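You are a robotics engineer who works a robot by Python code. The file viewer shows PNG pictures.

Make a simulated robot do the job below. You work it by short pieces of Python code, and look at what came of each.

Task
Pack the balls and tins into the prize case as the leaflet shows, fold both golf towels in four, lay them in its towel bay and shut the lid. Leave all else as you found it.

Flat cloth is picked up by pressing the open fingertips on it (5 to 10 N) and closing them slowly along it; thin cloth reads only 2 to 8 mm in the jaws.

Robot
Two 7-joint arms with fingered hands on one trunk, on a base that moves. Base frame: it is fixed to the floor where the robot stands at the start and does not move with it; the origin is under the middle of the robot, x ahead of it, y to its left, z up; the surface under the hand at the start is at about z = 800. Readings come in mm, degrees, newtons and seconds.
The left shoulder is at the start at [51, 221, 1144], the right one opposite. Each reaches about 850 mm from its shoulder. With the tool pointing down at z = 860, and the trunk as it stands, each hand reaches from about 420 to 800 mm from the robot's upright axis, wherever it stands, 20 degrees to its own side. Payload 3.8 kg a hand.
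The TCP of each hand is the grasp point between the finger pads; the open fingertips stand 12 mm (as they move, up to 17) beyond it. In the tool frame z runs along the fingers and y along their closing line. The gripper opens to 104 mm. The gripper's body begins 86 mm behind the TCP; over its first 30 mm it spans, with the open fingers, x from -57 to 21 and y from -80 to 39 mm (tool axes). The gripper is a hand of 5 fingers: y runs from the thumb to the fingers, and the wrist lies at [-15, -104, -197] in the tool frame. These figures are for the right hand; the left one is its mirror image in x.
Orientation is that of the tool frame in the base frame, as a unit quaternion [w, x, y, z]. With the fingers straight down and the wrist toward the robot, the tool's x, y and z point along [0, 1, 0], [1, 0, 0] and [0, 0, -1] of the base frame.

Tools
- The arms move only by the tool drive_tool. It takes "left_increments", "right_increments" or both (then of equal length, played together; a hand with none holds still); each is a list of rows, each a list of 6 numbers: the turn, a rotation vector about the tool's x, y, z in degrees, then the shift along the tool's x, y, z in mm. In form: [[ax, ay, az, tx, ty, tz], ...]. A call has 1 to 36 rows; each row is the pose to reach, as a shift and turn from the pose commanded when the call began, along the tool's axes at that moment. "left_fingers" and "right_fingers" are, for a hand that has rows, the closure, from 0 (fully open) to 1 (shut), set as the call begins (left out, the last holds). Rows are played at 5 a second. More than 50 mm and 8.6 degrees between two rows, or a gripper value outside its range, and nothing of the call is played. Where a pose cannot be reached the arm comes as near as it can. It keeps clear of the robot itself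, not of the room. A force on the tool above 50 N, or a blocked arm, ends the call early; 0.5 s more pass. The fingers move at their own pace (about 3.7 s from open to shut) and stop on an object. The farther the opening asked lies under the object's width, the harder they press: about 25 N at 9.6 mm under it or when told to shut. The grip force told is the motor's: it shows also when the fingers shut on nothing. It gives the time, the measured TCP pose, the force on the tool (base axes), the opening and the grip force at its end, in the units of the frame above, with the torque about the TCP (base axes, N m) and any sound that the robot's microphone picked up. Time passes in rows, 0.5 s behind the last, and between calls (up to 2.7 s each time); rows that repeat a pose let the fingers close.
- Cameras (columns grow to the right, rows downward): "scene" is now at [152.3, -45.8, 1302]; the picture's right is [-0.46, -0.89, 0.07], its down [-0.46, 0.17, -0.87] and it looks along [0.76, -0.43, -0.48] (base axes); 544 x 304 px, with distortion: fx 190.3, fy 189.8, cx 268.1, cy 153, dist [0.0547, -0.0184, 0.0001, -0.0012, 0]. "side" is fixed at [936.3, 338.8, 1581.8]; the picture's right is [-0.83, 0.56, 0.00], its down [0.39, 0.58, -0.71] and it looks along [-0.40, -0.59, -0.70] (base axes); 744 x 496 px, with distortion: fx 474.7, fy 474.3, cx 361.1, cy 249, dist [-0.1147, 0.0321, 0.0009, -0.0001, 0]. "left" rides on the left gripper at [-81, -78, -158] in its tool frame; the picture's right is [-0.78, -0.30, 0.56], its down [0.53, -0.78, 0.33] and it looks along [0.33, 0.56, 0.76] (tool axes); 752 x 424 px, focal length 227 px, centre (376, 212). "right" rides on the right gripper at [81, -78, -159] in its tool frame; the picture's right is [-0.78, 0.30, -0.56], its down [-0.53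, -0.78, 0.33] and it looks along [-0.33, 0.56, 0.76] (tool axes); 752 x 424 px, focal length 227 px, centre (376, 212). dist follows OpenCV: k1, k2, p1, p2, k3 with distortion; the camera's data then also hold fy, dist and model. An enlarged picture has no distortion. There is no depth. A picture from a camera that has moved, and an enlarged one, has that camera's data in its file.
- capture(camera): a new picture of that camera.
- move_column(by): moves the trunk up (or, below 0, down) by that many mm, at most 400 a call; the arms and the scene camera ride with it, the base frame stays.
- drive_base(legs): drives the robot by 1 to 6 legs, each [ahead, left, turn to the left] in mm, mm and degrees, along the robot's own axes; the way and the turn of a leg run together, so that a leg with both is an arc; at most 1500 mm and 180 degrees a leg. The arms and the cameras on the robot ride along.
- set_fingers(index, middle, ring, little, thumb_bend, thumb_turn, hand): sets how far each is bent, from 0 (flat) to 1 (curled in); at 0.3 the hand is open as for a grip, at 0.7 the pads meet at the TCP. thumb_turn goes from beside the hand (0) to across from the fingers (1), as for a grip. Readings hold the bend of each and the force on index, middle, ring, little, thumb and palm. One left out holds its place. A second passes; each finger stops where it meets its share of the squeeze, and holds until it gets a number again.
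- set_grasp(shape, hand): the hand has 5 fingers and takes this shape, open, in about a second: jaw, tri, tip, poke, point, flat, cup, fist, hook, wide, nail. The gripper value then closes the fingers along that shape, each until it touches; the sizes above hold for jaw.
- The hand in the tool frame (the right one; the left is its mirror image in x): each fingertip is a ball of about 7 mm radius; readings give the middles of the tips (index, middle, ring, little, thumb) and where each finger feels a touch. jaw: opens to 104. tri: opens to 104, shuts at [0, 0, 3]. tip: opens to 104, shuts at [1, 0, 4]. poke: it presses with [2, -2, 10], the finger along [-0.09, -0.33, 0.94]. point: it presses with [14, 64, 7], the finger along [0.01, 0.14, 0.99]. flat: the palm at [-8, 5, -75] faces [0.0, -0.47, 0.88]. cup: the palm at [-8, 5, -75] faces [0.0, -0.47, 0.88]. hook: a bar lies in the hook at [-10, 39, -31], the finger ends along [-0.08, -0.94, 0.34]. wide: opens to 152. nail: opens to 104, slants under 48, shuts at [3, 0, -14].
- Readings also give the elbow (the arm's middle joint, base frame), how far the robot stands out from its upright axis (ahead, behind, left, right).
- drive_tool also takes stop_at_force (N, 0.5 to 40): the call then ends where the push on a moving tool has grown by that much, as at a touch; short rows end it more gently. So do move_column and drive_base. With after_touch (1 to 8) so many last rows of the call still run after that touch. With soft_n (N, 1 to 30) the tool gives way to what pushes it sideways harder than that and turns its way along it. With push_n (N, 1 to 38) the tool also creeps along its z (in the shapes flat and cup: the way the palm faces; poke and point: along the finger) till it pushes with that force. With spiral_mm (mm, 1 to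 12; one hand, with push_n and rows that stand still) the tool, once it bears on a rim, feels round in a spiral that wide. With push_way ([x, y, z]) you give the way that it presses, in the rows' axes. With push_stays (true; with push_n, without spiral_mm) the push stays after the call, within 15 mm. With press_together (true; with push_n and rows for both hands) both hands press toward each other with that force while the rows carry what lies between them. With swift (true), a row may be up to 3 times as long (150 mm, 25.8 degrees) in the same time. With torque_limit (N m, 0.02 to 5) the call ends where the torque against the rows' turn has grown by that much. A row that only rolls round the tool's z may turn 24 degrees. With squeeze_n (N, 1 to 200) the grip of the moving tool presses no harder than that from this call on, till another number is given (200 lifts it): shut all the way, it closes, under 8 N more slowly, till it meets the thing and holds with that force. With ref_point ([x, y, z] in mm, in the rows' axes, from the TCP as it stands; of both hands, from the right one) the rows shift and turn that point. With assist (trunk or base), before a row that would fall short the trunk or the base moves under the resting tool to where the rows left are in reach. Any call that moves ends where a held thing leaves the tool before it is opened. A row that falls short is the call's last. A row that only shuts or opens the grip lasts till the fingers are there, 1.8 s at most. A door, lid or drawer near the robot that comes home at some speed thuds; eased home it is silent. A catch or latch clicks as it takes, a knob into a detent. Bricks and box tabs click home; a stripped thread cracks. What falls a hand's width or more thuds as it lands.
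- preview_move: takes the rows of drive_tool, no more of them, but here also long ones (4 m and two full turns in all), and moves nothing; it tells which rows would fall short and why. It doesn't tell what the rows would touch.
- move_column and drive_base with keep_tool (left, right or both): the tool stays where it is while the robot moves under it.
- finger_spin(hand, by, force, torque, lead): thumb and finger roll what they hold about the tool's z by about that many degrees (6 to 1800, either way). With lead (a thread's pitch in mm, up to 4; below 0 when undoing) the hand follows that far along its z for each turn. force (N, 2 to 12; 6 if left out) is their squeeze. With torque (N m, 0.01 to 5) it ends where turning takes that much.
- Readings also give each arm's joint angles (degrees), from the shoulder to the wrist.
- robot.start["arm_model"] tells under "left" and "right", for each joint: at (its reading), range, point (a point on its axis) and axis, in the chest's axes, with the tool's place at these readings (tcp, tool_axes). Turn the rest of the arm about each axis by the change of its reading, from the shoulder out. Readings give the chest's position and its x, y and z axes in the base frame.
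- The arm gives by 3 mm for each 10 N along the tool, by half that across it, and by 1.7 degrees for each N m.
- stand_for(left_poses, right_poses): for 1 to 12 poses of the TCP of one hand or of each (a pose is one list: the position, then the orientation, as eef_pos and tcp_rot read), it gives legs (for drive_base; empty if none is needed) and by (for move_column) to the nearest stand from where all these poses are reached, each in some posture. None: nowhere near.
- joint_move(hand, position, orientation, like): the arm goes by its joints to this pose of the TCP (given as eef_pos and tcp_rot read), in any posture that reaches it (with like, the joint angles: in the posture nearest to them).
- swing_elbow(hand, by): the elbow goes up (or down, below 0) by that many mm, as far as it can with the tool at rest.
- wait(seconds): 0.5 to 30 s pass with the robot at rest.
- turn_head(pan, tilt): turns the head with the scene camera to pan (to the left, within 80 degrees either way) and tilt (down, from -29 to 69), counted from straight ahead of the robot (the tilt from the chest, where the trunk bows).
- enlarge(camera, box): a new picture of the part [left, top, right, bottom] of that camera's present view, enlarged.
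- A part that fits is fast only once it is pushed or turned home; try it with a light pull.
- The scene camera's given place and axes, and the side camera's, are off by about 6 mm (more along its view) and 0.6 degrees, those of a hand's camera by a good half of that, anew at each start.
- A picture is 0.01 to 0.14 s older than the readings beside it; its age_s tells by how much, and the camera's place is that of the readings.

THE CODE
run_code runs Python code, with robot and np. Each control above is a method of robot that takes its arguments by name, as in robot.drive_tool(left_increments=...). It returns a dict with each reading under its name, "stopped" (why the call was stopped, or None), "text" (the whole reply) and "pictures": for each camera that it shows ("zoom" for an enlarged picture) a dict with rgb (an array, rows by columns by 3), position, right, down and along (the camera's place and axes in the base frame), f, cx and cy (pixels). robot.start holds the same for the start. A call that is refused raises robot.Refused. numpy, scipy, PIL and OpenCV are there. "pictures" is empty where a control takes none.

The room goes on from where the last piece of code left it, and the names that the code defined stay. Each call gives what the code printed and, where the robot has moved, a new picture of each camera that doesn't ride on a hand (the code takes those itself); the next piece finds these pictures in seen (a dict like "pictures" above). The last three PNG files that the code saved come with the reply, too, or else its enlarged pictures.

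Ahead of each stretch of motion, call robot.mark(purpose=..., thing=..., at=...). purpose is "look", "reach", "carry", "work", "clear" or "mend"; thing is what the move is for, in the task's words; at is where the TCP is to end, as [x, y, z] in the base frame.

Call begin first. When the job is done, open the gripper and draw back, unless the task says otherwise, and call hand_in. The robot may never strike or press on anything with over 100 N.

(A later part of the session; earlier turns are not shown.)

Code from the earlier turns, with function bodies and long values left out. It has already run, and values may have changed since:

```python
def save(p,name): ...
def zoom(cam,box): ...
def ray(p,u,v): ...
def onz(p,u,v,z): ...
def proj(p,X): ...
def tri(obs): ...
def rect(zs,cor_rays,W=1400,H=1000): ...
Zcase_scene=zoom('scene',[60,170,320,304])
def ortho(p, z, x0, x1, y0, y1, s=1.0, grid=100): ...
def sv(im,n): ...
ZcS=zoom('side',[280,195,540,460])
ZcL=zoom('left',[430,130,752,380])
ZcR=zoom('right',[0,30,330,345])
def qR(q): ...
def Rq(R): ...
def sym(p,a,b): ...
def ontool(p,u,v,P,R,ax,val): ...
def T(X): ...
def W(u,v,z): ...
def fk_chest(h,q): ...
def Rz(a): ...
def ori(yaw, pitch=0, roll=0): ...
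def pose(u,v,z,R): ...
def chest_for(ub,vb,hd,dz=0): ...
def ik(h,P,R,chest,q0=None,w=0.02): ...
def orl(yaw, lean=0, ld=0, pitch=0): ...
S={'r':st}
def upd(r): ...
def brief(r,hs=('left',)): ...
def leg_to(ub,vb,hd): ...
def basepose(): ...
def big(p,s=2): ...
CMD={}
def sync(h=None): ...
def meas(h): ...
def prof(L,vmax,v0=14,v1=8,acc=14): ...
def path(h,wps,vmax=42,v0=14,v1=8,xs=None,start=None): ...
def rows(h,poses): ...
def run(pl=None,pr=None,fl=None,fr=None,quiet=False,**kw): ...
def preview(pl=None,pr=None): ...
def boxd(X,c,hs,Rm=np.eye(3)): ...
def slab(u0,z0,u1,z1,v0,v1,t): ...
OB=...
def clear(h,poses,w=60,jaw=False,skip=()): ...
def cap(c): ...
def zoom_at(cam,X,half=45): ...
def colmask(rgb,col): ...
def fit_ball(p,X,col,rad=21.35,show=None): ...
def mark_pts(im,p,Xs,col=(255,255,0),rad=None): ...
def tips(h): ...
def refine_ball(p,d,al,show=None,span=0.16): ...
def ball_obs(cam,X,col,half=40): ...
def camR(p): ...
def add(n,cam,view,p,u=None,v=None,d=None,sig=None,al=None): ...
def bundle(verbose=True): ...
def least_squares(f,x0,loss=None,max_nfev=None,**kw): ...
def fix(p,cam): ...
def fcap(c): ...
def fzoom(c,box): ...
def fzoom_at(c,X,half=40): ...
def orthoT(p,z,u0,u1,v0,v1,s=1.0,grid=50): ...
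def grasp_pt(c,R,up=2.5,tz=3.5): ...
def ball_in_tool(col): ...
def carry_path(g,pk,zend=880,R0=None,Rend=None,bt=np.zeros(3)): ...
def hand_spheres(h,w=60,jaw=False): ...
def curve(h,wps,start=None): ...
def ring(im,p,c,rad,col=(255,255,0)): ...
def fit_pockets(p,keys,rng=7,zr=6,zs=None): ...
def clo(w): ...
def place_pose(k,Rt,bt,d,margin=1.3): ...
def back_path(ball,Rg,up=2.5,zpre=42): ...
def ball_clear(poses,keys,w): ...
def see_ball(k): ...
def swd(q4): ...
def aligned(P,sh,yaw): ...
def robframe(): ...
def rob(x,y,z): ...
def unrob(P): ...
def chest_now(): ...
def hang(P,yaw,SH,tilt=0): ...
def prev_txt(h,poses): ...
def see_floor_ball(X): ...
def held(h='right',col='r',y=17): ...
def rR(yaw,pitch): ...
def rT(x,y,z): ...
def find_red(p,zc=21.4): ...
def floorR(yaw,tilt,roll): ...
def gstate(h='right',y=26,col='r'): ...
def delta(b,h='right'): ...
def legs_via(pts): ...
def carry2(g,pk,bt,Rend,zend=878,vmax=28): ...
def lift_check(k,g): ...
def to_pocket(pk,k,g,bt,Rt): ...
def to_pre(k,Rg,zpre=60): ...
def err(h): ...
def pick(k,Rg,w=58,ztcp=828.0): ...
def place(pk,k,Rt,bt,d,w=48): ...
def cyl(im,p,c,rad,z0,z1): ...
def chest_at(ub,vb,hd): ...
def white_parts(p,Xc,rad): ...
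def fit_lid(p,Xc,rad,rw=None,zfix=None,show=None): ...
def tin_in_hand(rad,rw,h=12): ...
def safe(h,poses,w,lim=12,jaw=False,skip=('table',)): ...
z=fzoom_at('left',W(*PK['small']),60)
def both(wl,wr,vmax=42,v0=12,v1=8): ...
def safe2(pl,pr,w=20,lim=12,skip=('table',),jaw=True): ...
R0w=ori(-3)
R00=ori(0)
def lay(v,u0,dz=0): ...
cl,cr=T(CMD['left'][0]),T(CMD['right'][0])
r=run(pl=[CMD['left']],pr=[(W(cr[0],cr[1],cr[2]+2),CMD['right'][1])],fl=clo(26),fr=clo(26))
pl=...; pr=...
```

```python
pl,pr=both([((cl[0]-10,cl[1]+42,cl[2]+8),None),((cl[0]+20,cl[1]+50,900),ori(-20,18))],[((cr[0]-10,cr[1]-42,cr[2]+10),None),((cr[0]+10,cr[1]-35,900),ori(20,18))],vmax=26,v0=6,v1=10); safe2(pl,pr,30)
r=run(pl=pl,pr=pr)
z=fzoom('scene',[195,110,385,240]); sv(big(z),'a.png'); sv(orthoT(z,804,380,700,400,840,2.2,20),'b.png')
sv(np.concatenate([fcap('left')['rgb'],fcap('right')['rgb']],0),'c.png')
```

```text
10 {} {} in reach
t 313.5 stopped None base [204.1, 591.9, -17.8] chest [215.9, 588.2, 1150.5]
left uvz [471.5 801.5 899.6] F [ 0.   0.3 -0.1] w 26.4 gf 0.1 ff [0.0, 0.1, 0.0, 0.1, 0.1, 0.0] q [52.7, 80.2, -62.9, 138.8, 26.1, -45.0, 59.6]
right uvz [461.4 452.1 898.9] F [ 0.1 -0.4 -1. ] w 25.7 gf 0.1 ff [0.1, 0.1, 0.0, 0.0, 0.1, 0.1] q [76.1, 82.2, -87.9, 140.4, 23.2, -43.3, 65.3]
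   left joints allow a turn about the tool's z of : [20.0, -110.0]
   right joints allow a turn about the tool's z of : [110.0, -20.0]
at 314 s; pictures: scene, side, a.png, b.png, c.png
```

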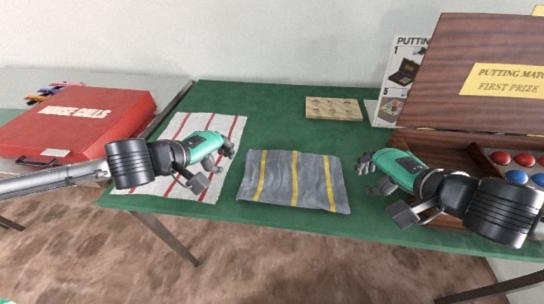

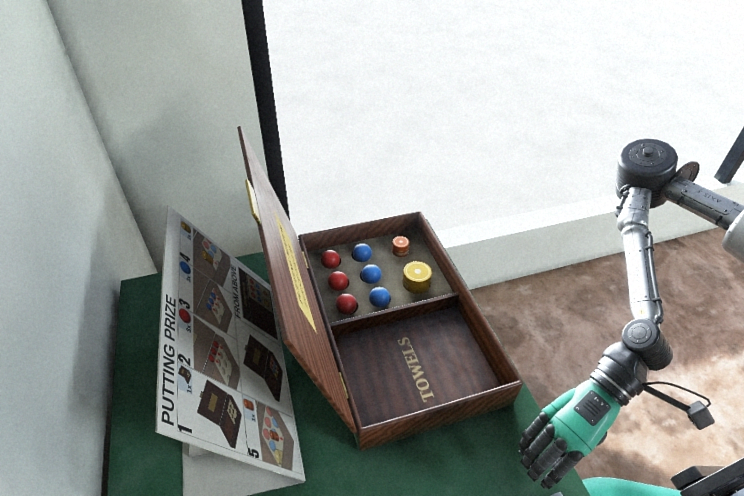

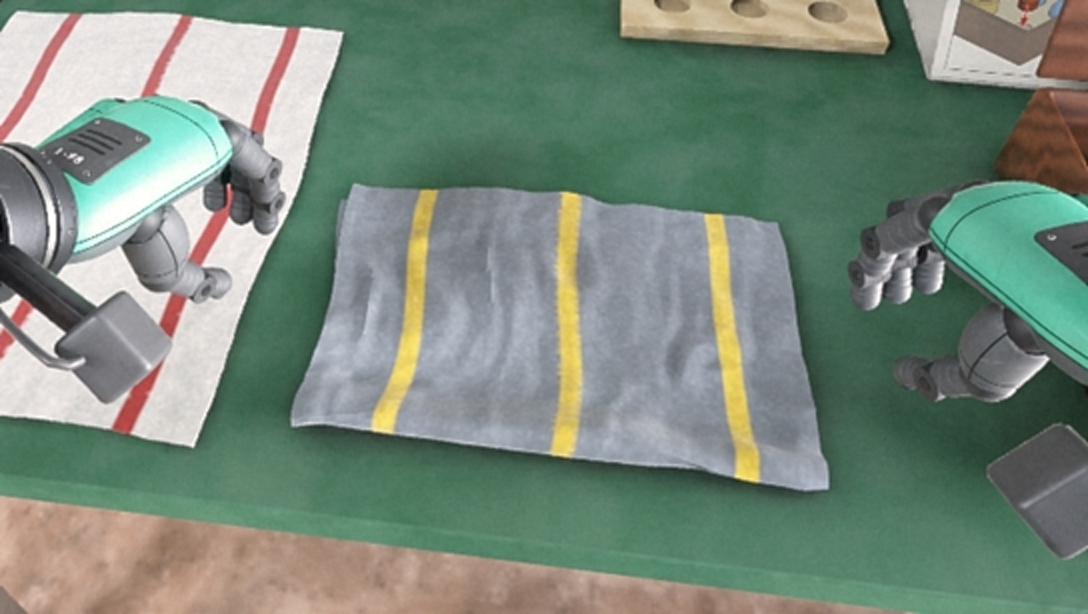

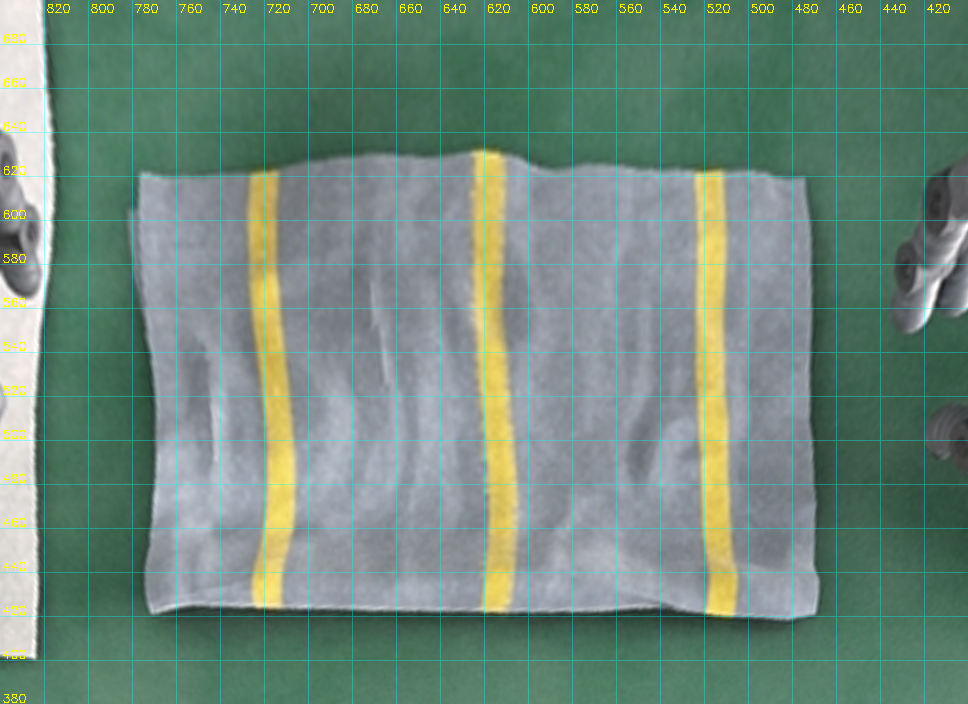

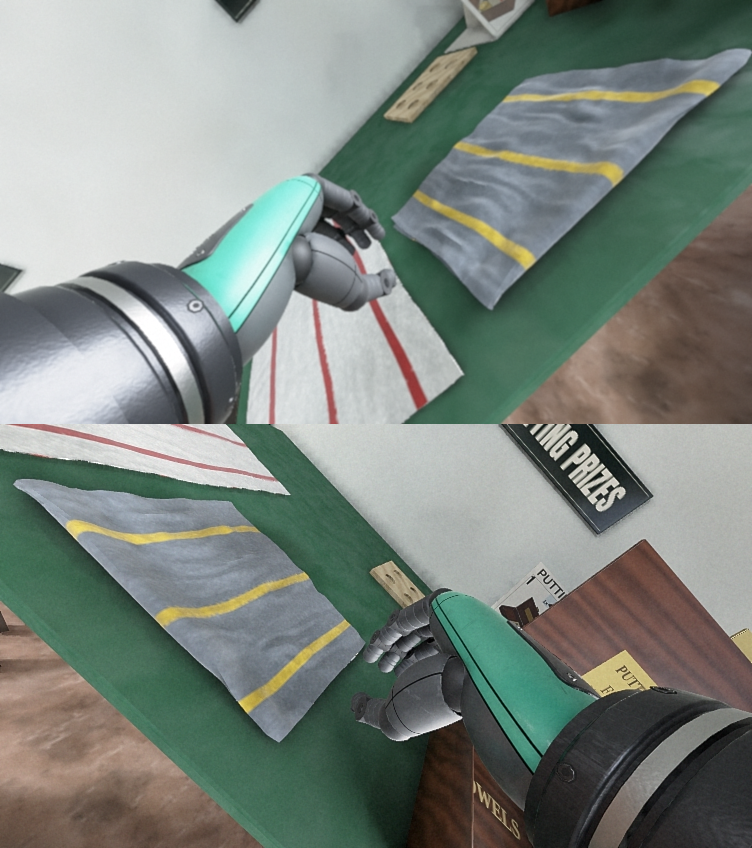

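```python
X,e=tri([(fix(ZcS,'side'),455,183),(fix(Zcase_scene,'scene'),300,212)]); print('divider front top',T(X),e)
X,e=tri([(fix(ZcL,'left'),427,111),(fix(Zcase_scene,'scene'),316,59),(fix(ZcR,'right'),313,158)]); print('divider back top',T(X),e)
RL=ori(-90); RR=ori(90)
FAR=np.array([584,622.]); NEAR=np.array([446,620.])
for h,p,R_ in (('left',FAR,RL),('right',NEAR,RR)):
    for z_ in (813,985): print(h,ik(h,W(p[0],p[1],z_),R_,chest_now(),q0=np.array(S['r'][h+'_joint angles'])))
def hand_gap(pl,pr,w=72):
    a=hand_spheres('left',w,True); b=hand_spheres('right',w,True); best=1e9
    for (P1,R1),(P2,R2) in zip(pl,pr):
        A=P1+a[:,:3]@R1.T; Bq=P2+b[:,:3]@R2.T; dd=np.linalg.norm(A[:,None]-Bq[None],axis=2)-a[:,3][:,None]-b[:,3][None]
        if dd.min()<best: best=dd.min(); ij=np.unravel_index(dd.argmin(),dd.shape)
    return round(best,1),ij
pl,pr=both([((570,700,890),ori(-65,5)),((FAR[0],FAR[1],835),RL)],[((448,545,890),ori(65,5)),((NEAR[0],NEAR[1],835),RR)],vmax=42,v1=8); print(hand_gap(pl,pr)); safe2(pl,pr,72)
robot.mark(purpose='reach',thing='grey golf towel',at=list(W(FAR[0],FAR[1],814)))
r=run(pl=pl,pr=pr,fl=clo(72),fr=clo(72)); print(T(r['left_elbow']),T(r['right_elbow']))
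a=fcap('left'); b=fcap('right')
ia=orthoT(a,804,390,660,460,790,2.0,20); ib=orthoT(b,804,390,660,460,790,2.0,20); sv(np.concatenate([ia,ib],1),'a.png')
```

```text
divider front top [433.   72.8 855.5] [6.1, 6.1]
divider back top [693.7  71.7 848.1] [0.5, 1.2, 0.9]
left (array([ 71. ,  17.7, -65.9,  61.5,  90.9, -68.1, -57.7]), np.float64(0.010599843952424724), np.float64(40.744319608796985), array([ 325.9,  909.9, 1024.9]))
left (array([ 89.7,  21.2, -69. ,  67.7, 102.2, -77.3, -46.4]), np.float64(0.015080706361468044), np.float64(37.688224881498755), array([ 346.4,  926.5, 1114. ]))
right (array([ 61.5,  37.7, -68.8, 103. ,  82.4, -62. , -35.7]), np.float64(0.003512797632576117), np.float64(40.979186553057644), array([ 269.5,  247.7, 1005.4]))
right (array([ 86. ,  40. , -70. , 108. , 100. , -70.5, -25.2]), np.float64(0.006398569249670371), np.float64(35.989521636179816), array([ 302.4,  237.8, 1103.9]))
(np.float64(49.5), (np.int64(6), np.int64(5)))
13 {} {} in reach
t 316.6 stopped None base [204.1, 591.9, -17.8] chest [216.2, 588.1, 1150.0]
left uvz [584.  622.  834.6] F [0. 0. 0.] w 74.4 gf 0.1 ff [0.1, 0.0, 0.1, 0.0, 0.0, 0.0] q [76.6, 19.9, -72.6, 63.6, 97.4, -66.3, -55.9]
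right uvz [445.8 619.8 834.8] F [-0.6 -0.3 -0.5] w 72.8 gf 0.1 ff [0.0, 0.0, 0.0, 0.0, 0.1, 0.0] q [86.8, 41.0, -95.1, 104.8, 98.7, -47.6, -34.8]
   left joints allow a turn about the tool's z of : [30.0, -100.0]
   right joints allow a turn about the tool's z of : [180.0, -100.0]
[ 332.7  919.7 1048.1] [ 298.5  234.5 1094.1]
at 317 s; pictures: scene, side, a.png
```

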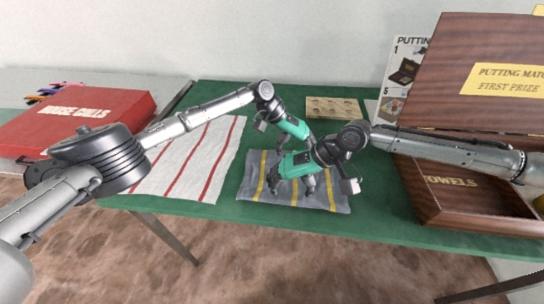

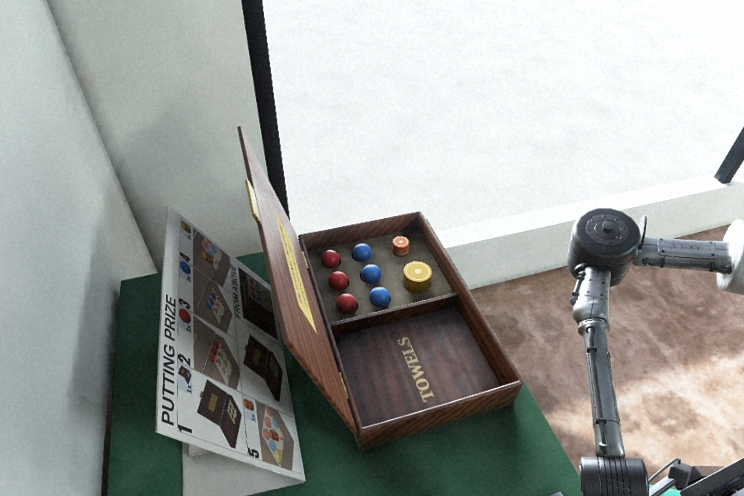

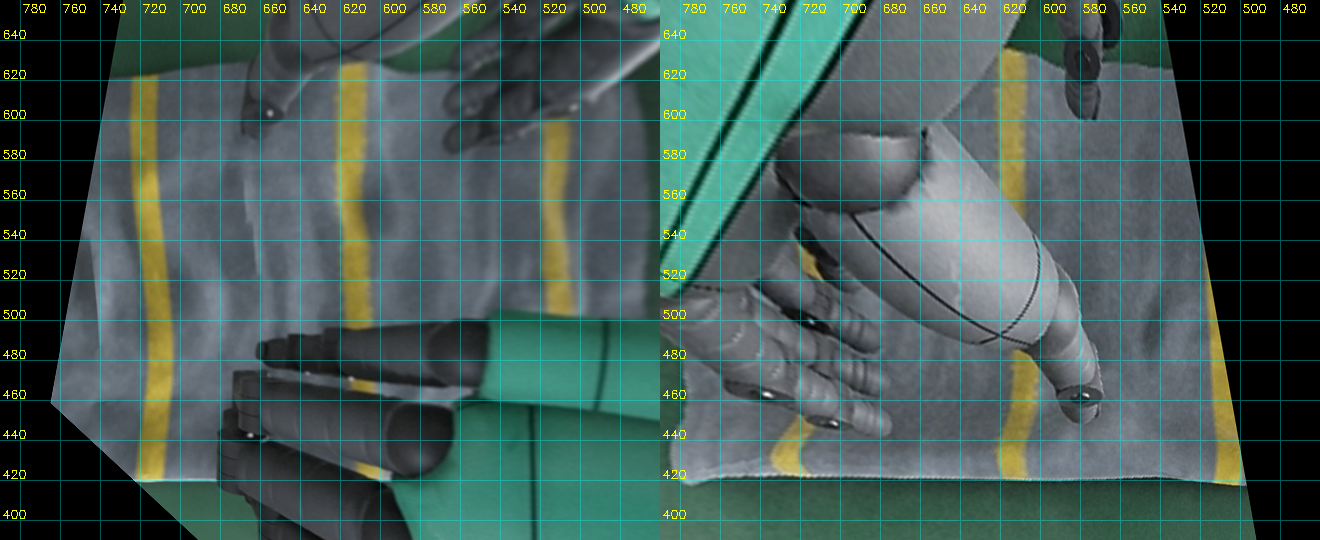

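```python
def pinch(Pl,Rl,Pr_,Rr_,name,z=819,push=7,n=15):
    el_,er_=err('left'),err('right')
    pl,pr=both([(tuple(np.array([Pl[0],Pl[1],z])+el_),Rl)],[(tuple(np.array([Pr_[0],Pr_[1],z-2])+er_),Rr_)],vmax=10,v0=8,v1=4)
    robot.mark(purpose='work',thing=name,at=list(W(Pl[0],Pl[1],813)))
    r=run(pl=pl,pr=pr,quiet=True)
    r=run(pl=[CMD['left']]*4,pr=[CMD['right']]*4,push_n=push)
    r=run(pl=[CMD['left']]*n,pr=[CMD['right']]*n,fl=1,fr=1,push_n=push); print(r['left_fingertips'],r['right_fingertips'])
pinch(FAR,RL,NEAR,RR,'grey golf towel')
save(fzoom('left',[280,100,600,400]),'a.png'); save(fzoom('right',[150,100,470,400]),'b.png'); sv(big(fzoom('scene',[215,110,375,230])),'c.png')
```

```text
left resync, off by [-0.1 -0.5 -5.6]
right resync, off by [-0.2  0.5 -5.5]
t 318.9 stopped None base [204.1, 591.9, -17.8] chest [214.8, 588.5, 1150.2]
left uvz [583.8 621.5 813.8] F [-0.3  0.5  6.4] w 66.0 gf 1.8 ff [0.0, 0.0, 0.1, 0.1, 0.1, 0.0] q [74.6, 19.0, -72.5, 61.5, 96.8, -64.8, -58.0]
right uvz [446.  620.7 811.7] F [-0.2 -1.   8.2] w 72.8 gf 0.2 ff [0.0, 0.1, 0.0, 0.0, 0.1, 0.0] q [84.1, 40.1, -95.7, 102.9, 97.0, -45.6, -36.0]
   left_mean force : [-0.09, 0.5, 3.33]
   right_mean force : [-0.66, -0.59, 4.27]
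   left joints allow a turn about the tool's z of : [30.0, -100.0]
   right joints allow a turn about the tool's z of : [180.0, -100.0]
left resync, off by [-0.2 -0.8  0.8]
right resync, off by [ 0.7 -1.   1.3]
t 325.3 stopped None base [204.1, 591.9, -17.8] chest [214.9, 588.4, 1150.1]
left uvz [583.7 620.7 814.6] F [-2.4  0.4  7.2] w 8.1 gf 25.1 ff [0.0, 0.0, 0.2, 0.0, 0.0, 0.1] q [74.5, 19.1, -72.3, 61.8, 96.9, -64.8, -58.2]
right uvz [446.8 619.6 813. ] F [ 1.6 -1.1  5.7] w 0.0 gf 25.6 ff [0.0, 0.2, 0.0, 0.1, 0.1, 0.1] q [84.0, 40.2, -95.4, 102.9, 97.1, -45.9, -36.2]
   left_mean force : [-2.08, 0.91, 7.18]
   right_mean force : [1.02, -1.69, 6.94]
   left joints allow a turn about the tool's z of : [30.0, -100.0]
   right joints allow a turn about the tool's z of : [180.0, -100.0]
[[-4.6, 15.1, 5.0], [10.5, 11.7, 4.2], [27.5, 6.4, 0.1], [41.2, 7.5, -11.6], [-1.3, -0.2, -2.3]] [[5.9, 1.3, 3.2], [-7.0, 1.3, 4.2], [-27.0, -1.3, 1.1], [-41.8, 38.6, -12.5], [-1.0, -13.3, 1.8]]
at 325 s; pictures: scene, side, a.png, b.png, c.png
```

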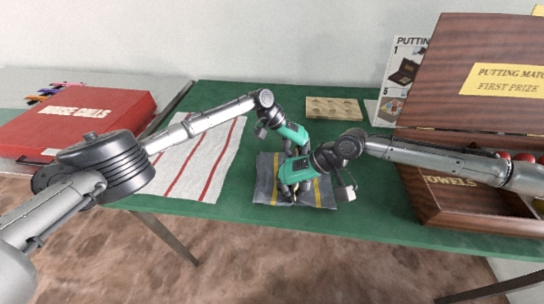

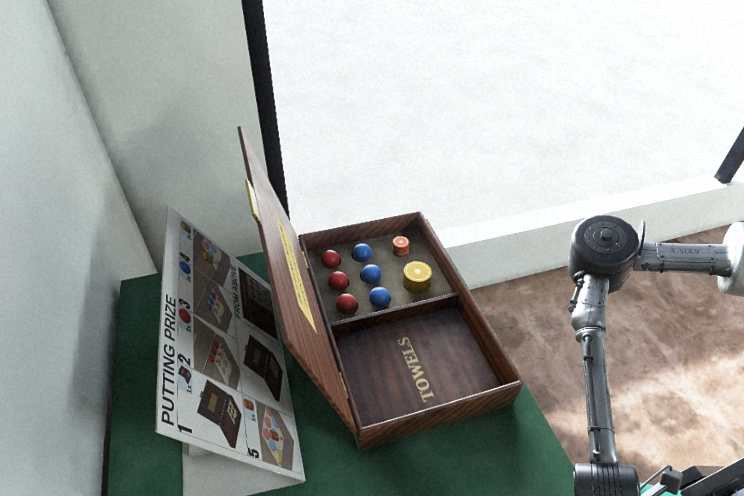

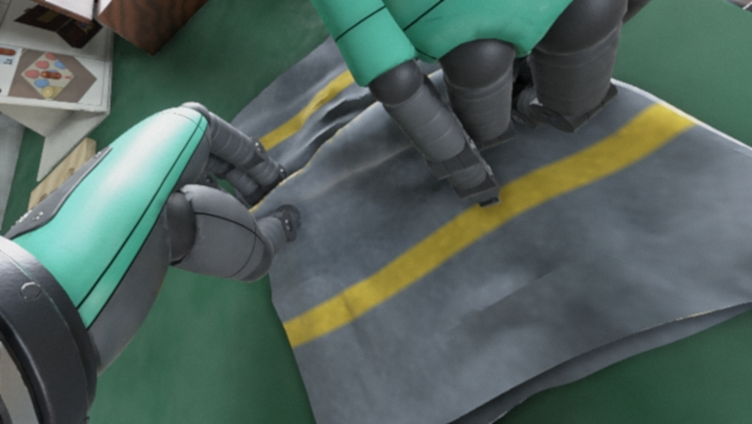

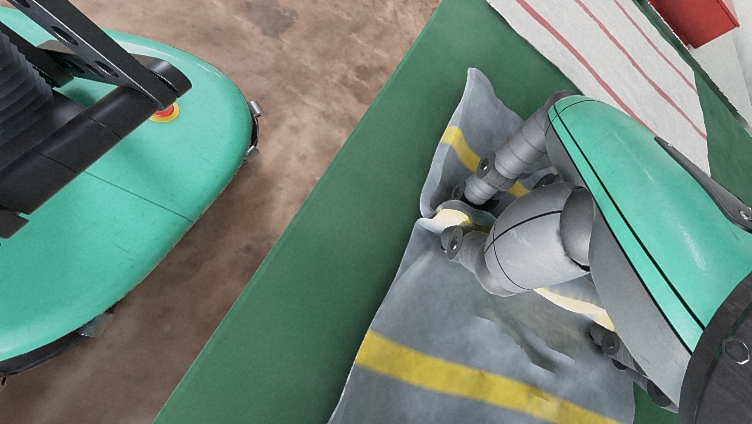

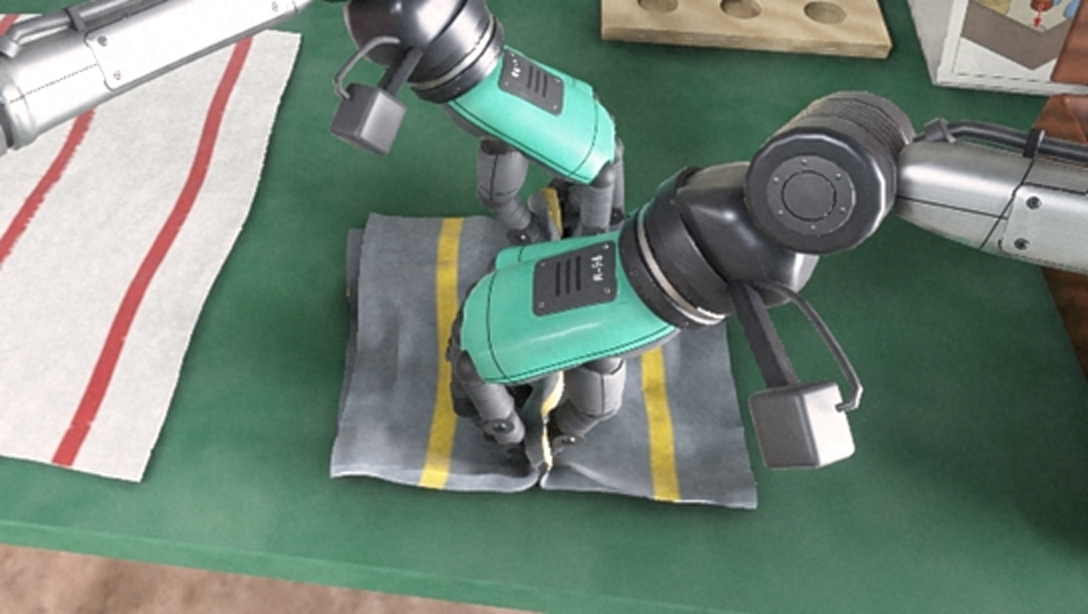

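```python
sync()
print(T(CMD['left'][0]),T(CMD['right'][0]))
RL=ori(-90);RR=ori(90)
pl,pr=both([((586,621,880),RL),((620,619,1035),RL)],[((449,620,879),RR),((483,618,1035),RR)],vmax=22,v0=6,v1=8)
safe2(pl,pr,w=10)
robot.mark(purpose='work',thing='grey golf towel, second fold',at=list(W(550,619,1035)))
r=run(pl=pl,pr=pr)
sync()
p=fcap('scene'); save(p,'a.png')
p2=fzoom_at('side',W(550,619,950),170) if False else fcap('side'); save(p2,'b.png')
```

```text
[583.7 620.7 814.6] [446.8 619.6 813. ]
12 {} {} in reach
t 328.3 stopped None base [204.1, 591.9, -17.8] chest [215.8, 588.2, 1150.3]
left uvz [ 621.3  618.8 1030.2] F [-0.4  0.3 -0.4] w 6.5 gf 24.6 ff [0.1, 0.1, 0.0, 0.0, 0.1, 0.0] q [95.7, 11.1, -64.7, 48.4, 100.9, -84.7, -53.0]
right uvz [ 483.   619.1 1031.1] F [-0.4 -0.7 -0.6] w 0.0 gf 25.0 ff [0.0, 0.1, 0.0, 0.1, 0.1, 0.0] q [102.3, 37.5, -81.5, 97.3, 113.4, -68.5, -31.9]
   left joints allow a turn about the tool's z of : [10.0, -100.0]
   right joints allow a turn about the tool's z of : [220.0, -100.0]
at 328 s; pictures: scene, side, a.png, b.png
```

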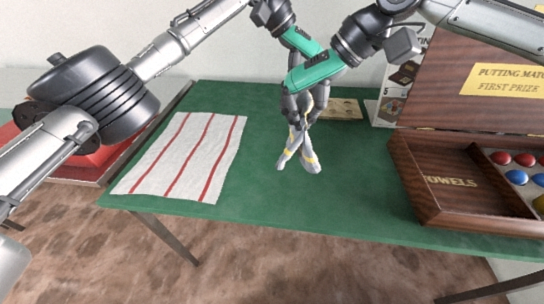

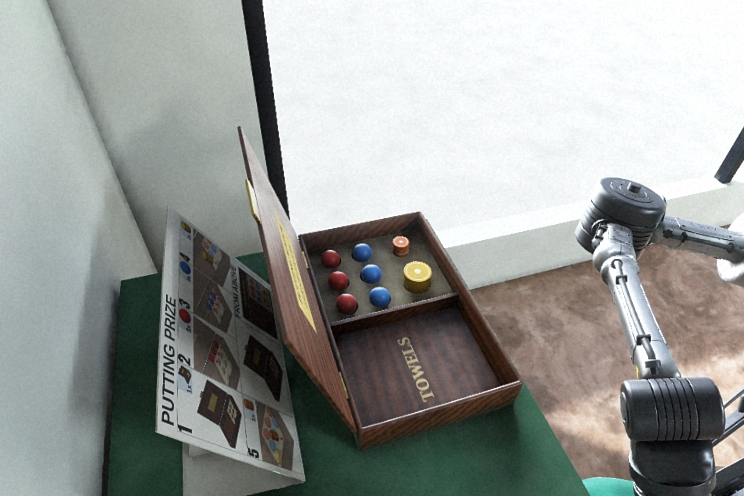

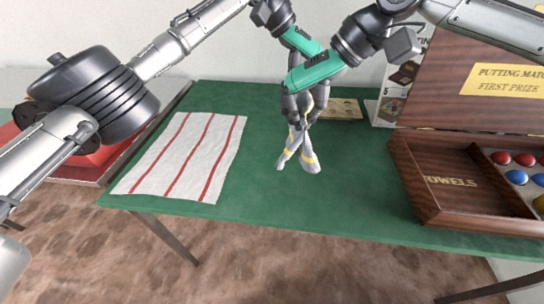

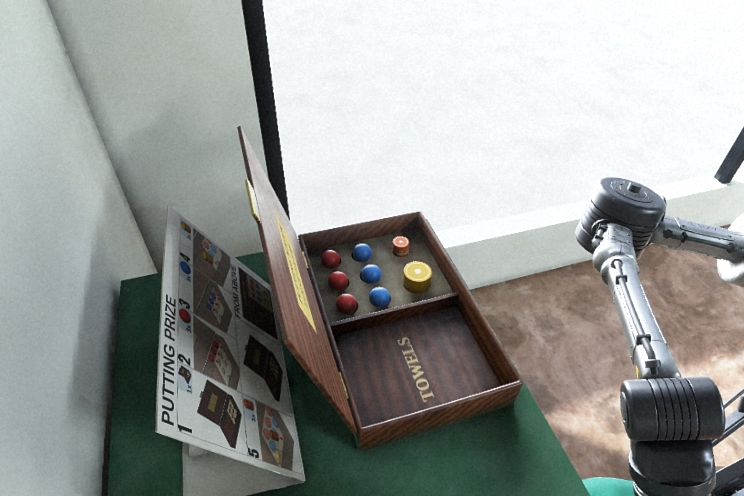

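```python
print(S['r']['t'], basepose())
p=fzoom('scene',[250,85,350,185]); save(p,'a.png')
pL=fcap('left'); save(pL,'b.png')
pR=fcap('right'); save(pR,'c.png')
```

```text
328.3 (np.float64(13.388558051008285), np.float64(625.9577993070417), np.float64(0.0))
at 328 s; pictures: a.png, b.png, c.png
```

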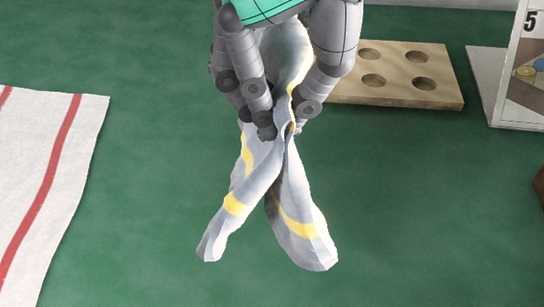

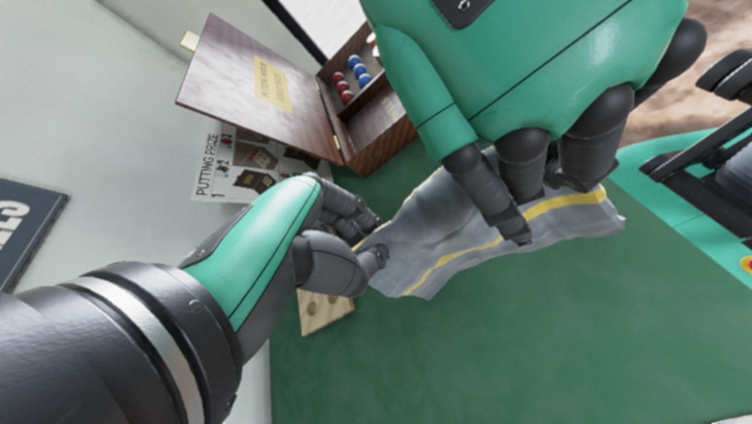

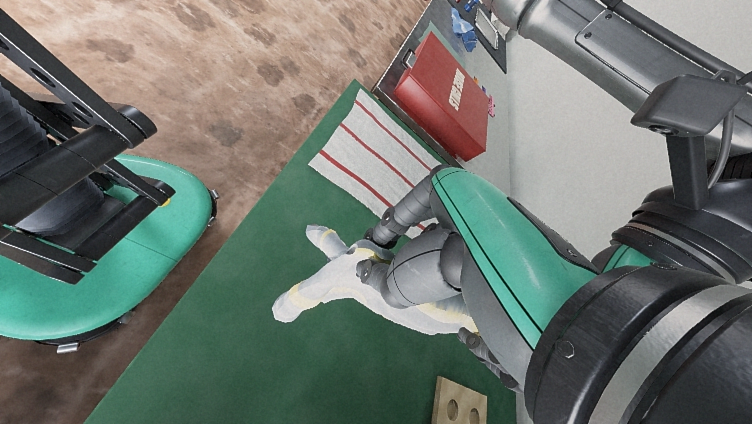

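```python
for a,b in [((208,260),(312,230)),((322,268),(280,315))]:
    X,e=tri([(p,*a),(pR,*b)]); print(T(X),e)
pz=fzoom('right',[250,190,500,350]); save(pz,'c.png')
pz2=fzoom('left',[340,130,640,320]); save(pz2,'b.png')
s=hand_spheres('right',10,True); print(np.round(s[:,:3].min(0)),np.round(s[:,:3].max(0)),len(s))
print(np.round(s,0))
```

```text
[448.6 658.3 919.6] [0.5, 0.5]
[469.5 564.7 894.9] [2.9, 2.9]
[ -46. -104. -197.] [81. 45.  4.] 21
[[ -15. -104. -197.   60.]
 [ -10.  -70. -148.   48.]
 [  -0.  -30. -115.   32.]
 [ -30.  -30. -110.   28.]
 [   2.   15.  -90.   22.]
 [ -35.   10.  -85.   22.]
 [  81.  -78. -158.   32.]
 [  12.   32.  -80.   12.]
 [  10.   30.  -36.   10.]
 [   9.   17.  -12.    9.]
 [   9.   12.    4.    7.]
 [  -9.   45.  -33.   10.]
 [  -9.   28.   -8.    9.]
 [  -9.   12.    4.    7.]
 [  -0.  -12.    3.    7.]
 [  -0.  -19.  -18.   11.]
 [  -0.  -26.  -49.   13.]
 [ -28.   12.    0.    8.]
 [ -28.   40.  -38.   10.]
 [ -43.   12.  -15.    8.]
 [ -46.   25.  -48.   10.]]
at 328 s; pictures: c.png, b.png
```

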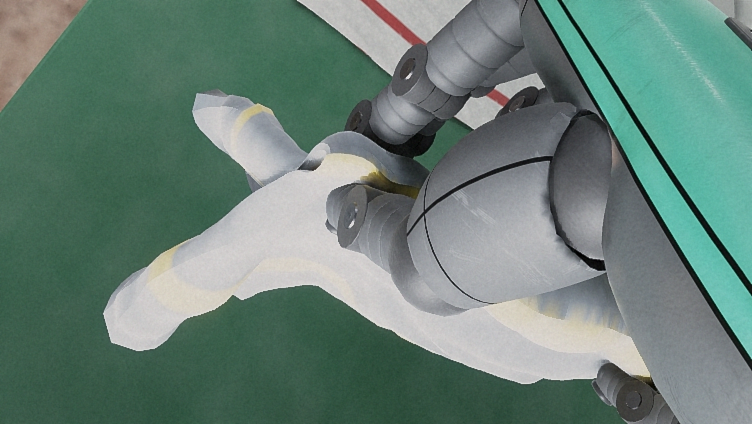

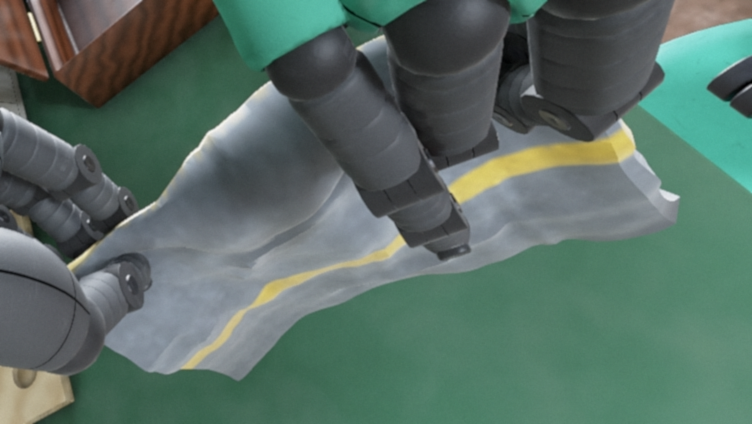

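```python
OB['divider']=([564,72,829],[140,4,21]); OB['tinY']=([488,4,835],[38,38,24]); OB['balls']=([630,-45,835],[60,110,25])
print(robot.start['arm_model']['left'])
for v in (150,140):
  for pl_,pr_ in ((0,20),(-10,25),(-20,30)):
    for w in (8,26):
        print(v,pl_,pr_,w,clear('left',[(W(625,v,835),ori(-90,pl_))],w,True,('table',)),clear('right',[(W(487,v,835),ori(90,pr_))],w,True,('table',)))
```

```text
{'at': [119.17, 25.46, -71.02, 74.55, 72.59, -97.18, 45.81], 'range': [[-66.0, 170.0], [-23.0, 147.0], [-147.0, 147.0], [2.0, 144.0], [-164.0, 164.0], [-115.0, 115.0], [-172.0, 172.0]], 'point': [[39.7, 152.2, 0.2], [39.7, 221.2, 0.2], [108.7, 258.9, 38.8], [275.7, 321.5, 143.0], [338.5, 266.1, 212.9], [427.5, 108.2, 342.7], [466.7, 108.2, 304.1]], 'axis': [[0.0, -1.0, 0.0001], [-0.4876, 0.0001, 0.873], [-0.7883, -0.4299, -0.4402], [0.5832, -0.2937, -0.7574], [-0.3992, 0.7083, -0.5821], [-0.5005, -0.7004, -0.5089], [-0.7122, -0.0011, 0.702]], 'slides': [False, False, False, False, False, False, False], 'tcp': [559.8, 93.2, 162.9], 'tool_axes': [[-0.004, 1.0, -0.0025], [0.9892, 0.0043, 0.1464], [0.1464, -0.0019, -0.9892]]}
150 0 20 8 {'lid': (25.3, 0, 20), 'wallB': (20.4, 0, 20), 'divider': (24.2, 0, 11), 'balls': (30.9, 0, 11)} {'wallF': (35.0, 0, 8), 'divider': (26.6, 0, 16)}
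150 0 20 26 {'lid': (25.3, 0, 20), 'wallB': (20.4, 0, 20), 'divider': (21.2, 0, 11), 'balls': (27.3, 0, 11)} {'wallF': (35.0, 0, 8), 'divider': (23.5, 0, 16)}
150 -10 25 8 {'lid': (25.4, 0, 20), 'wallB': (20.0, 0, 20), 'divider': (16.0, 0, 11), 'balls': (25.1, 0, 11)} {'wallF': (35.0, 0, 8), 'divider': (21.9, 0, 16), 'tinY': (32.6, 0, 1)}
150 -10 25 26 {'lid': (25.5, 0, 20), 'wallB': (20.0, 0, 20), 'divider': (12.4, 0, 11), 'balls': (21.4, 0, 11)} {'wallF': (35.1, 0, 8), 'divider': (18.8, 0, 16), 'tinY': (32.6, 0, 1)}
150 -20 30 8 {'lid': (26.6, 0, 20), 'wallB': (20.0, 0, 20), 'divider': (10.6, 0, 11), 'balls': (21.5, 0, 11)} {'wallF': (23.6, 0, 6), 'divider': (17.6, 0, 16), 'tinY': (21.2, 0, 1)}
150 -20 30 26 {'lid': (27.0, 0, 20), 'wallB': (20.0, 0, 20), 'divider': (7.1, 0, 11), 'balls': (18.1, 0, 11)} {'wallF': (23.6, 0, 6), 'divider': (14.4, 0, 16), 'tinY': (21.2, 0, 1)}
140 0 20 8 {'lid': (25.3, 0, 20), 'wallB': (20.4, 0, 20), 'divider': (16.3, 0, 11), 'balls': (21.2, 0, 11)} {'wallF': (35.0, 0, 8), 'divider': (18.8, 0, 16)}
140 0 20 26 {'lid': (25.3, 0, 20), 'wallB': (20.4, 0, 20), 'divider': (13.7, 0, 11), 'balls': (17.6, 0, 11)} {'wallF': (35.0, 0, 8), 'divider': (15.9, 0, 16)}
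140 -10 25 8 {'lid': (25.4, 0, 20), 'wallB': (20.0, 0, 20), 'divider': (7.1, 0, 11), 'balls': (15.1, 0, 11)} {'wallF': (35.0, 0, 8), 'divider': (14.0, 0, 16), 'tinY': (32.6, 0, 1)}
140 -10 25 26 {'lid': (25.5, 0, 20), 'wallB': (20.0, 0, 20), 'divider': (3.8, 0, 11), 'balls': (11.4, 0, 11)} {'wallF': (35.1, 0, 8), 'divider': (11.0, 0, 16), 'tinY': (32.6, 0, 1)}
140 -20 30 8 {'lid': (26.6, 0, 20), 'wallB': (20.0, 0, 20), 'divider': (0.6, 0, 11), 'balls': (11.5, 0, 11)} {'wallF': (23.6, 0, 6), 'divider': (9.3, 0, 16), 'tinY': (21.2, 0, 1)}
140 -20 30 26 {'lid': (27.0, 0, 20), 'wallB': (20.0, 0, 20), 'divider': (-2.9, 0, 11), 'balls': (8.1, 0, 11)} {'wallF': (23.6, 0, 6), 'divider': (6.2, 0, 16), 'tinY': (21.2, 0, 1)}
at 328 s; pictures: none, as the robot has not moved
```

```python
C0,CA0=chest_now(); bp=basepose()
def chest_at(ub,vb,dz=0):
    C,CA=chest_now(); b=basepose()
    return C+W(ub-b[0],vb-b[1],dz), CA
ql=np.array(S['r']['left_joint angles']); qr=np.array(S['r']['right_joint angles'])
for ub,vb in ((13,230),(40,230)):
    ch=chest_at(ub,vb); print(ub,vb)
    q1,q2=ql,qr
    for (v,z,a,b) in ((224,950,0,4),(185,915,-2,10),(146,835,-6,20),(125,880,-3,15),(130,950,0,5)):
        du=ub-13
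        q1,e1,m1,el1=ik('left',W(621,v,z),ori(-90,a),ch,q1); q2,e2,m2,el2=ik('right',W(483,v,z),ori(90,b),ch,q2)
        print(v,z,np.round(q1),round(e1,1),round(m1),el1,'|',np.round(q2),round(e2,1),round(m2),el2)
```

```text
13 230
224 950 [ 88.  13. -68.  52. 100. -78. -56.] 0.0 36 [ 353.   491.6 1104.9] | [ 78.  38. -66. 100.  98. -69. -34.] 0.0 44 [ 300.6 -148.1 1069.9]
185 915 [ 87.   6. -69.  45.  97. -75. -57.] 0.0 29 [ 354.6  452.7 1096.9] | [ 64.  43. -56. 101. 100. -67. -45.] 0.0 43 [ 262.8 -174.5 1030.5]
146 835 [ 84. -10. -69.  21.  92. -70. -66.] 0.5 13 [ 340.8  370.6 1084.8] | [ 41.  42. -39.  95. 101. -68. -65.] 0.0 47 [ 206.9 -172.   963. ]
125 880 [ 87. -10. -69.  24.  95. -72. -63.] 0.3 13 [ 344.2  371.6 1101.4] | [ 50.  48. -44.  99. 104. -70. -59.] 0.0 45 [ 218.4 -195.6 1001.5]
130 950 [ 92.  -4. -69.  34.  99. -75. -57.] 0.1 19 [ 353.6  402.5 1122.7] | [ 73.  51. -60. 103. 106. -72. -45.] 0.0 41 [ 254.1 -202.2 1070.7]
40 230
224 950 [ 86.  19. -68.  64. 100. -76. -50.] 0.0 39 [ 373.2  520.4 1096.8] | [ 77.  41. -66. 107.  97. -68. -30.] 0.0 37 [ 318.4 -160.9 1069.3]
185 915 [ 85.  12. -71.  58.  96. -73. -49.] 0.0 35 [ 377.8  484.9 1086.8] | [ 62.  47. -56. 108.  99. -66. -42.] 0.0 36 [ 276.3 -187.8 1030. ]
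146 835 [ 80.   1. -73.  45.  91. -68. -53.] 0.0 24 [ 373.   426.5 1063.7] | [ 36.  45. -37. 102. 101. -67. -63.] 0.0 42 [ 214.  -184.5  961.3]
125 880 [ 84.   0. -73.  46.  94. -69. -51.] 0.0 23 [ 377.4  423.  1082.2] | [ 45.  52. -41. 106. 104. -68. -57.] 0.0 38 [ 226.4 -208.1 1000.7]
130 950 [ 89.   4. -71.  51.  98. -73. -48.] 0.0 27 [ 383.2  442.1 1108.9] | [ 71.  55. -58. 110. 105. -71. -43.] 0.0 34 [ 265.8 -214.9 1070.4]
at 328 s; pictures: none, as the robot has not moved
```

```python
sync()
pl,pr=both([((591,617,955),ori(-90,0))],[((453,617,955),ori(90,4))],vmax=25,v0=10,v1=8)
safe2(pl,pr,w=10)
robot.mark(purpose='carry',thing='grey golf towel',at=list(W(552,226,955)))
r=run(pl=pl,pr=pr,quiet=True)
leg=leg_to(44,235,0); print(leg)
r=upd(robot.drive_base(legs=[leg])); sync(); brief(r,('left','right')); print(basepose())
p=fzoom('side',[300,230,560,490]); save(p,'a.png')
p2=fcap('scene'); p3=fzoom_at('scene',W(520,230,900),170); save(p3,'b.png')
```

```text
5 {} {} in reach
[30.61144194899173, -390.95779930704174, 0.0]
t 332.4 stopped None base [110.8, 207.4, -17.8] chest [123.4, 200.9, 1151.3]
left uvz [621.2 221.4 954.6] F [-0.3 -0.3 -0.3] w 4.0 gf 24.9 ff [0.0, 0.0, 0.0, 0.0, 0.0, 0.0] q [86.5, 19.2, -68.2, 65.0, 99.3, -76.3, -48.7]
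right uvz [482.7 220.7 954. ] F [-0.4 -0.7 -0.6] w 0.0 gf 24.9 ff [0.0, 0.0, 0.0, 0.0, 0.0, 0.0] q [93.6, 44.7, -85.0, 107.9, 108.7, -56.6, -33.1]
(np.float64(42.09473046648085), np.float64(231.34267584463169), np.float64(0.0))
Traceback (most recent call last):
  File "code109", line 10, in <module>
    p2=fcap('scene'); p3=fzoom_at('scene',W(520,230,900),170); save(p3,'b.png')
                         ~~~~~~~~^^^^^^^^^^^^^^^^^^^^^^^^^^^^
  File "code21", line 7, in fzoom_at
    def fzoom_at(c,X,half=40): return fix(zoom_at(c,X,half),c)
                                          ~~~~~~~^^^^^^^^^^
  File "code17", line 6, in zoom_at
    return zoom(cam,[l,t,int(l+2*hw),int(t+2*half)])
  File "code2", line 3, in zoom
    r=robot.enlarge(camera=cam,box=box); return r['pictures']['zoom']
Refused: -64 is not a number from 0 to 544
at 333 s; pictures: scene, side, a.png
```

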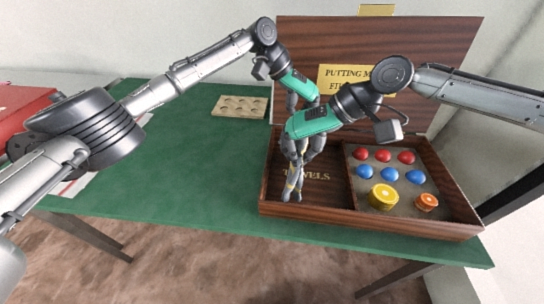

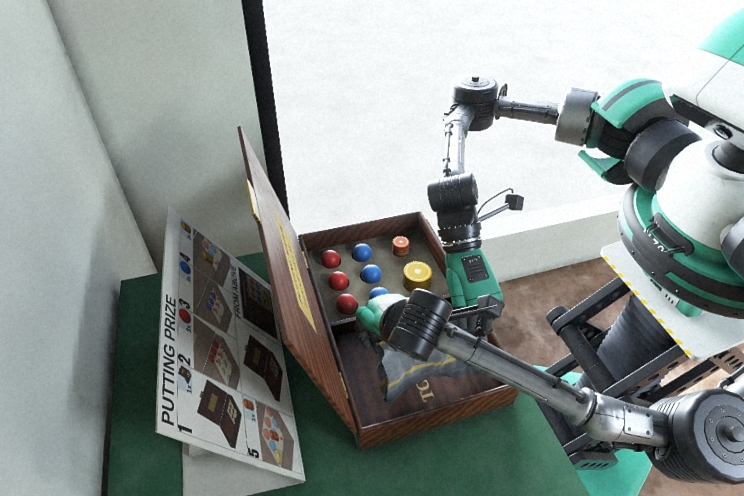

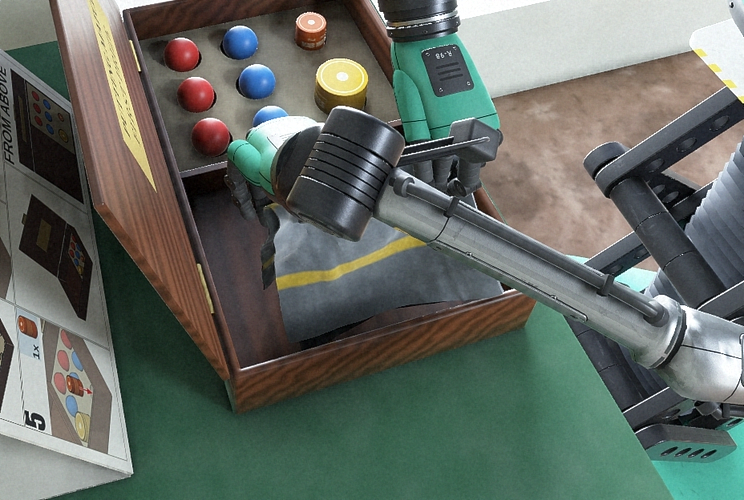

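```python
ps=fzoom('scene',[245,130,345,220]); save(ps,'a.png')
pL=fcap('left'); save(pL,'b.png')
pR=fcap('right'); save(pR,'c.png')
```

```text
at 335 s; pictures: a.png, b.png, c.png
```

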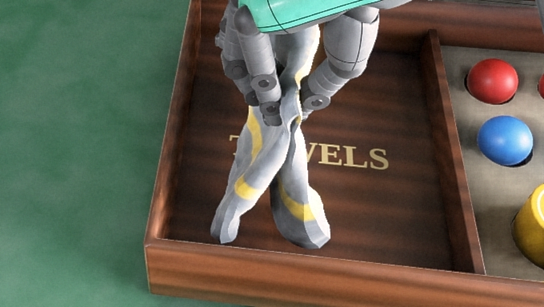

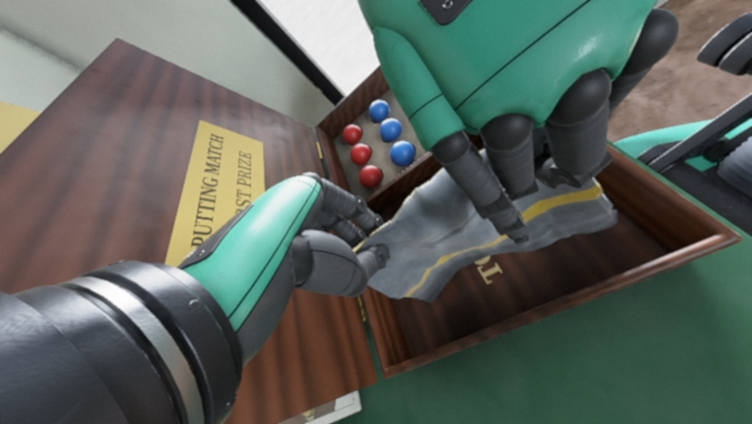

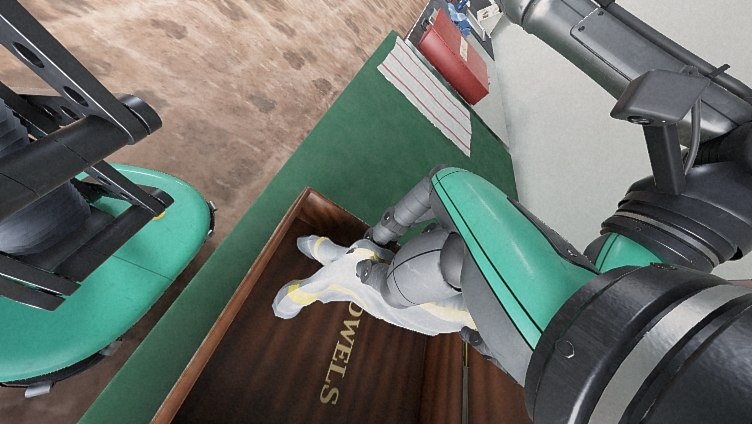

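```python
for a,b in [((222,243),(302,243)),((318,247),(280,318))]:
    X,e=tri([(ps,*a),(pR,*b)]); print(T(X),e)
sync()
pl,pr=both([((624,288,956),ori(-90,-14))],[((486,288,956),ori(90,24))],vmax=22,v0=8,v1=6)
safe2(pl,pr,w=10)
robot.mark(purpose='carry',thing='grey golf towel',at=list(W(555,146,835)))
r=run(pl=pl,pr=pr)
ps=fzoom('scene',[225,120,335,220]); save(ps,'a.png')
pL=fcap('left'); save(pL,'b.png')
pR=fcap('right'); save(pR,'c.png')
```

```text
[447.2 256.1 831.8] [0.2, 0.2]
[474.2 177.9 792.8] [1.6, 1.6]
7 {} {} in reach
t 337.0 stopped None base [110.8, 207.4, -17.8] chest [123.6, 203.8, 1151.3]
left uvz [623.4 290.3 956.5] F [-0.4  0.3 -0.2] w 4.0 gf 24.8 ff [0.0, 0.0, 0.1, 0.0, 0.0, 0.0] q [90.7, 21.7, -71.8, 64.9, 94.4, -85.5, -47.9]
right uvz [485.3 289.9 956. ] F [-0.3 -0.5 -1.1] w 0.0 gf 24.9 ff [0.0, 0.0, 0.0, 0.0, 0.0, 0.1] q [80.8, 41.9, -78.3, 106.1, 114.7, -41.8, -43.7]
   left joints allow a turn about the tool's z of : [30.0, -130.0]
   right joints allow a turn about the tool's z of : [20.0, -150.0]
at 337 s; pictures: scene, side, a.png, b.png, c.png
```

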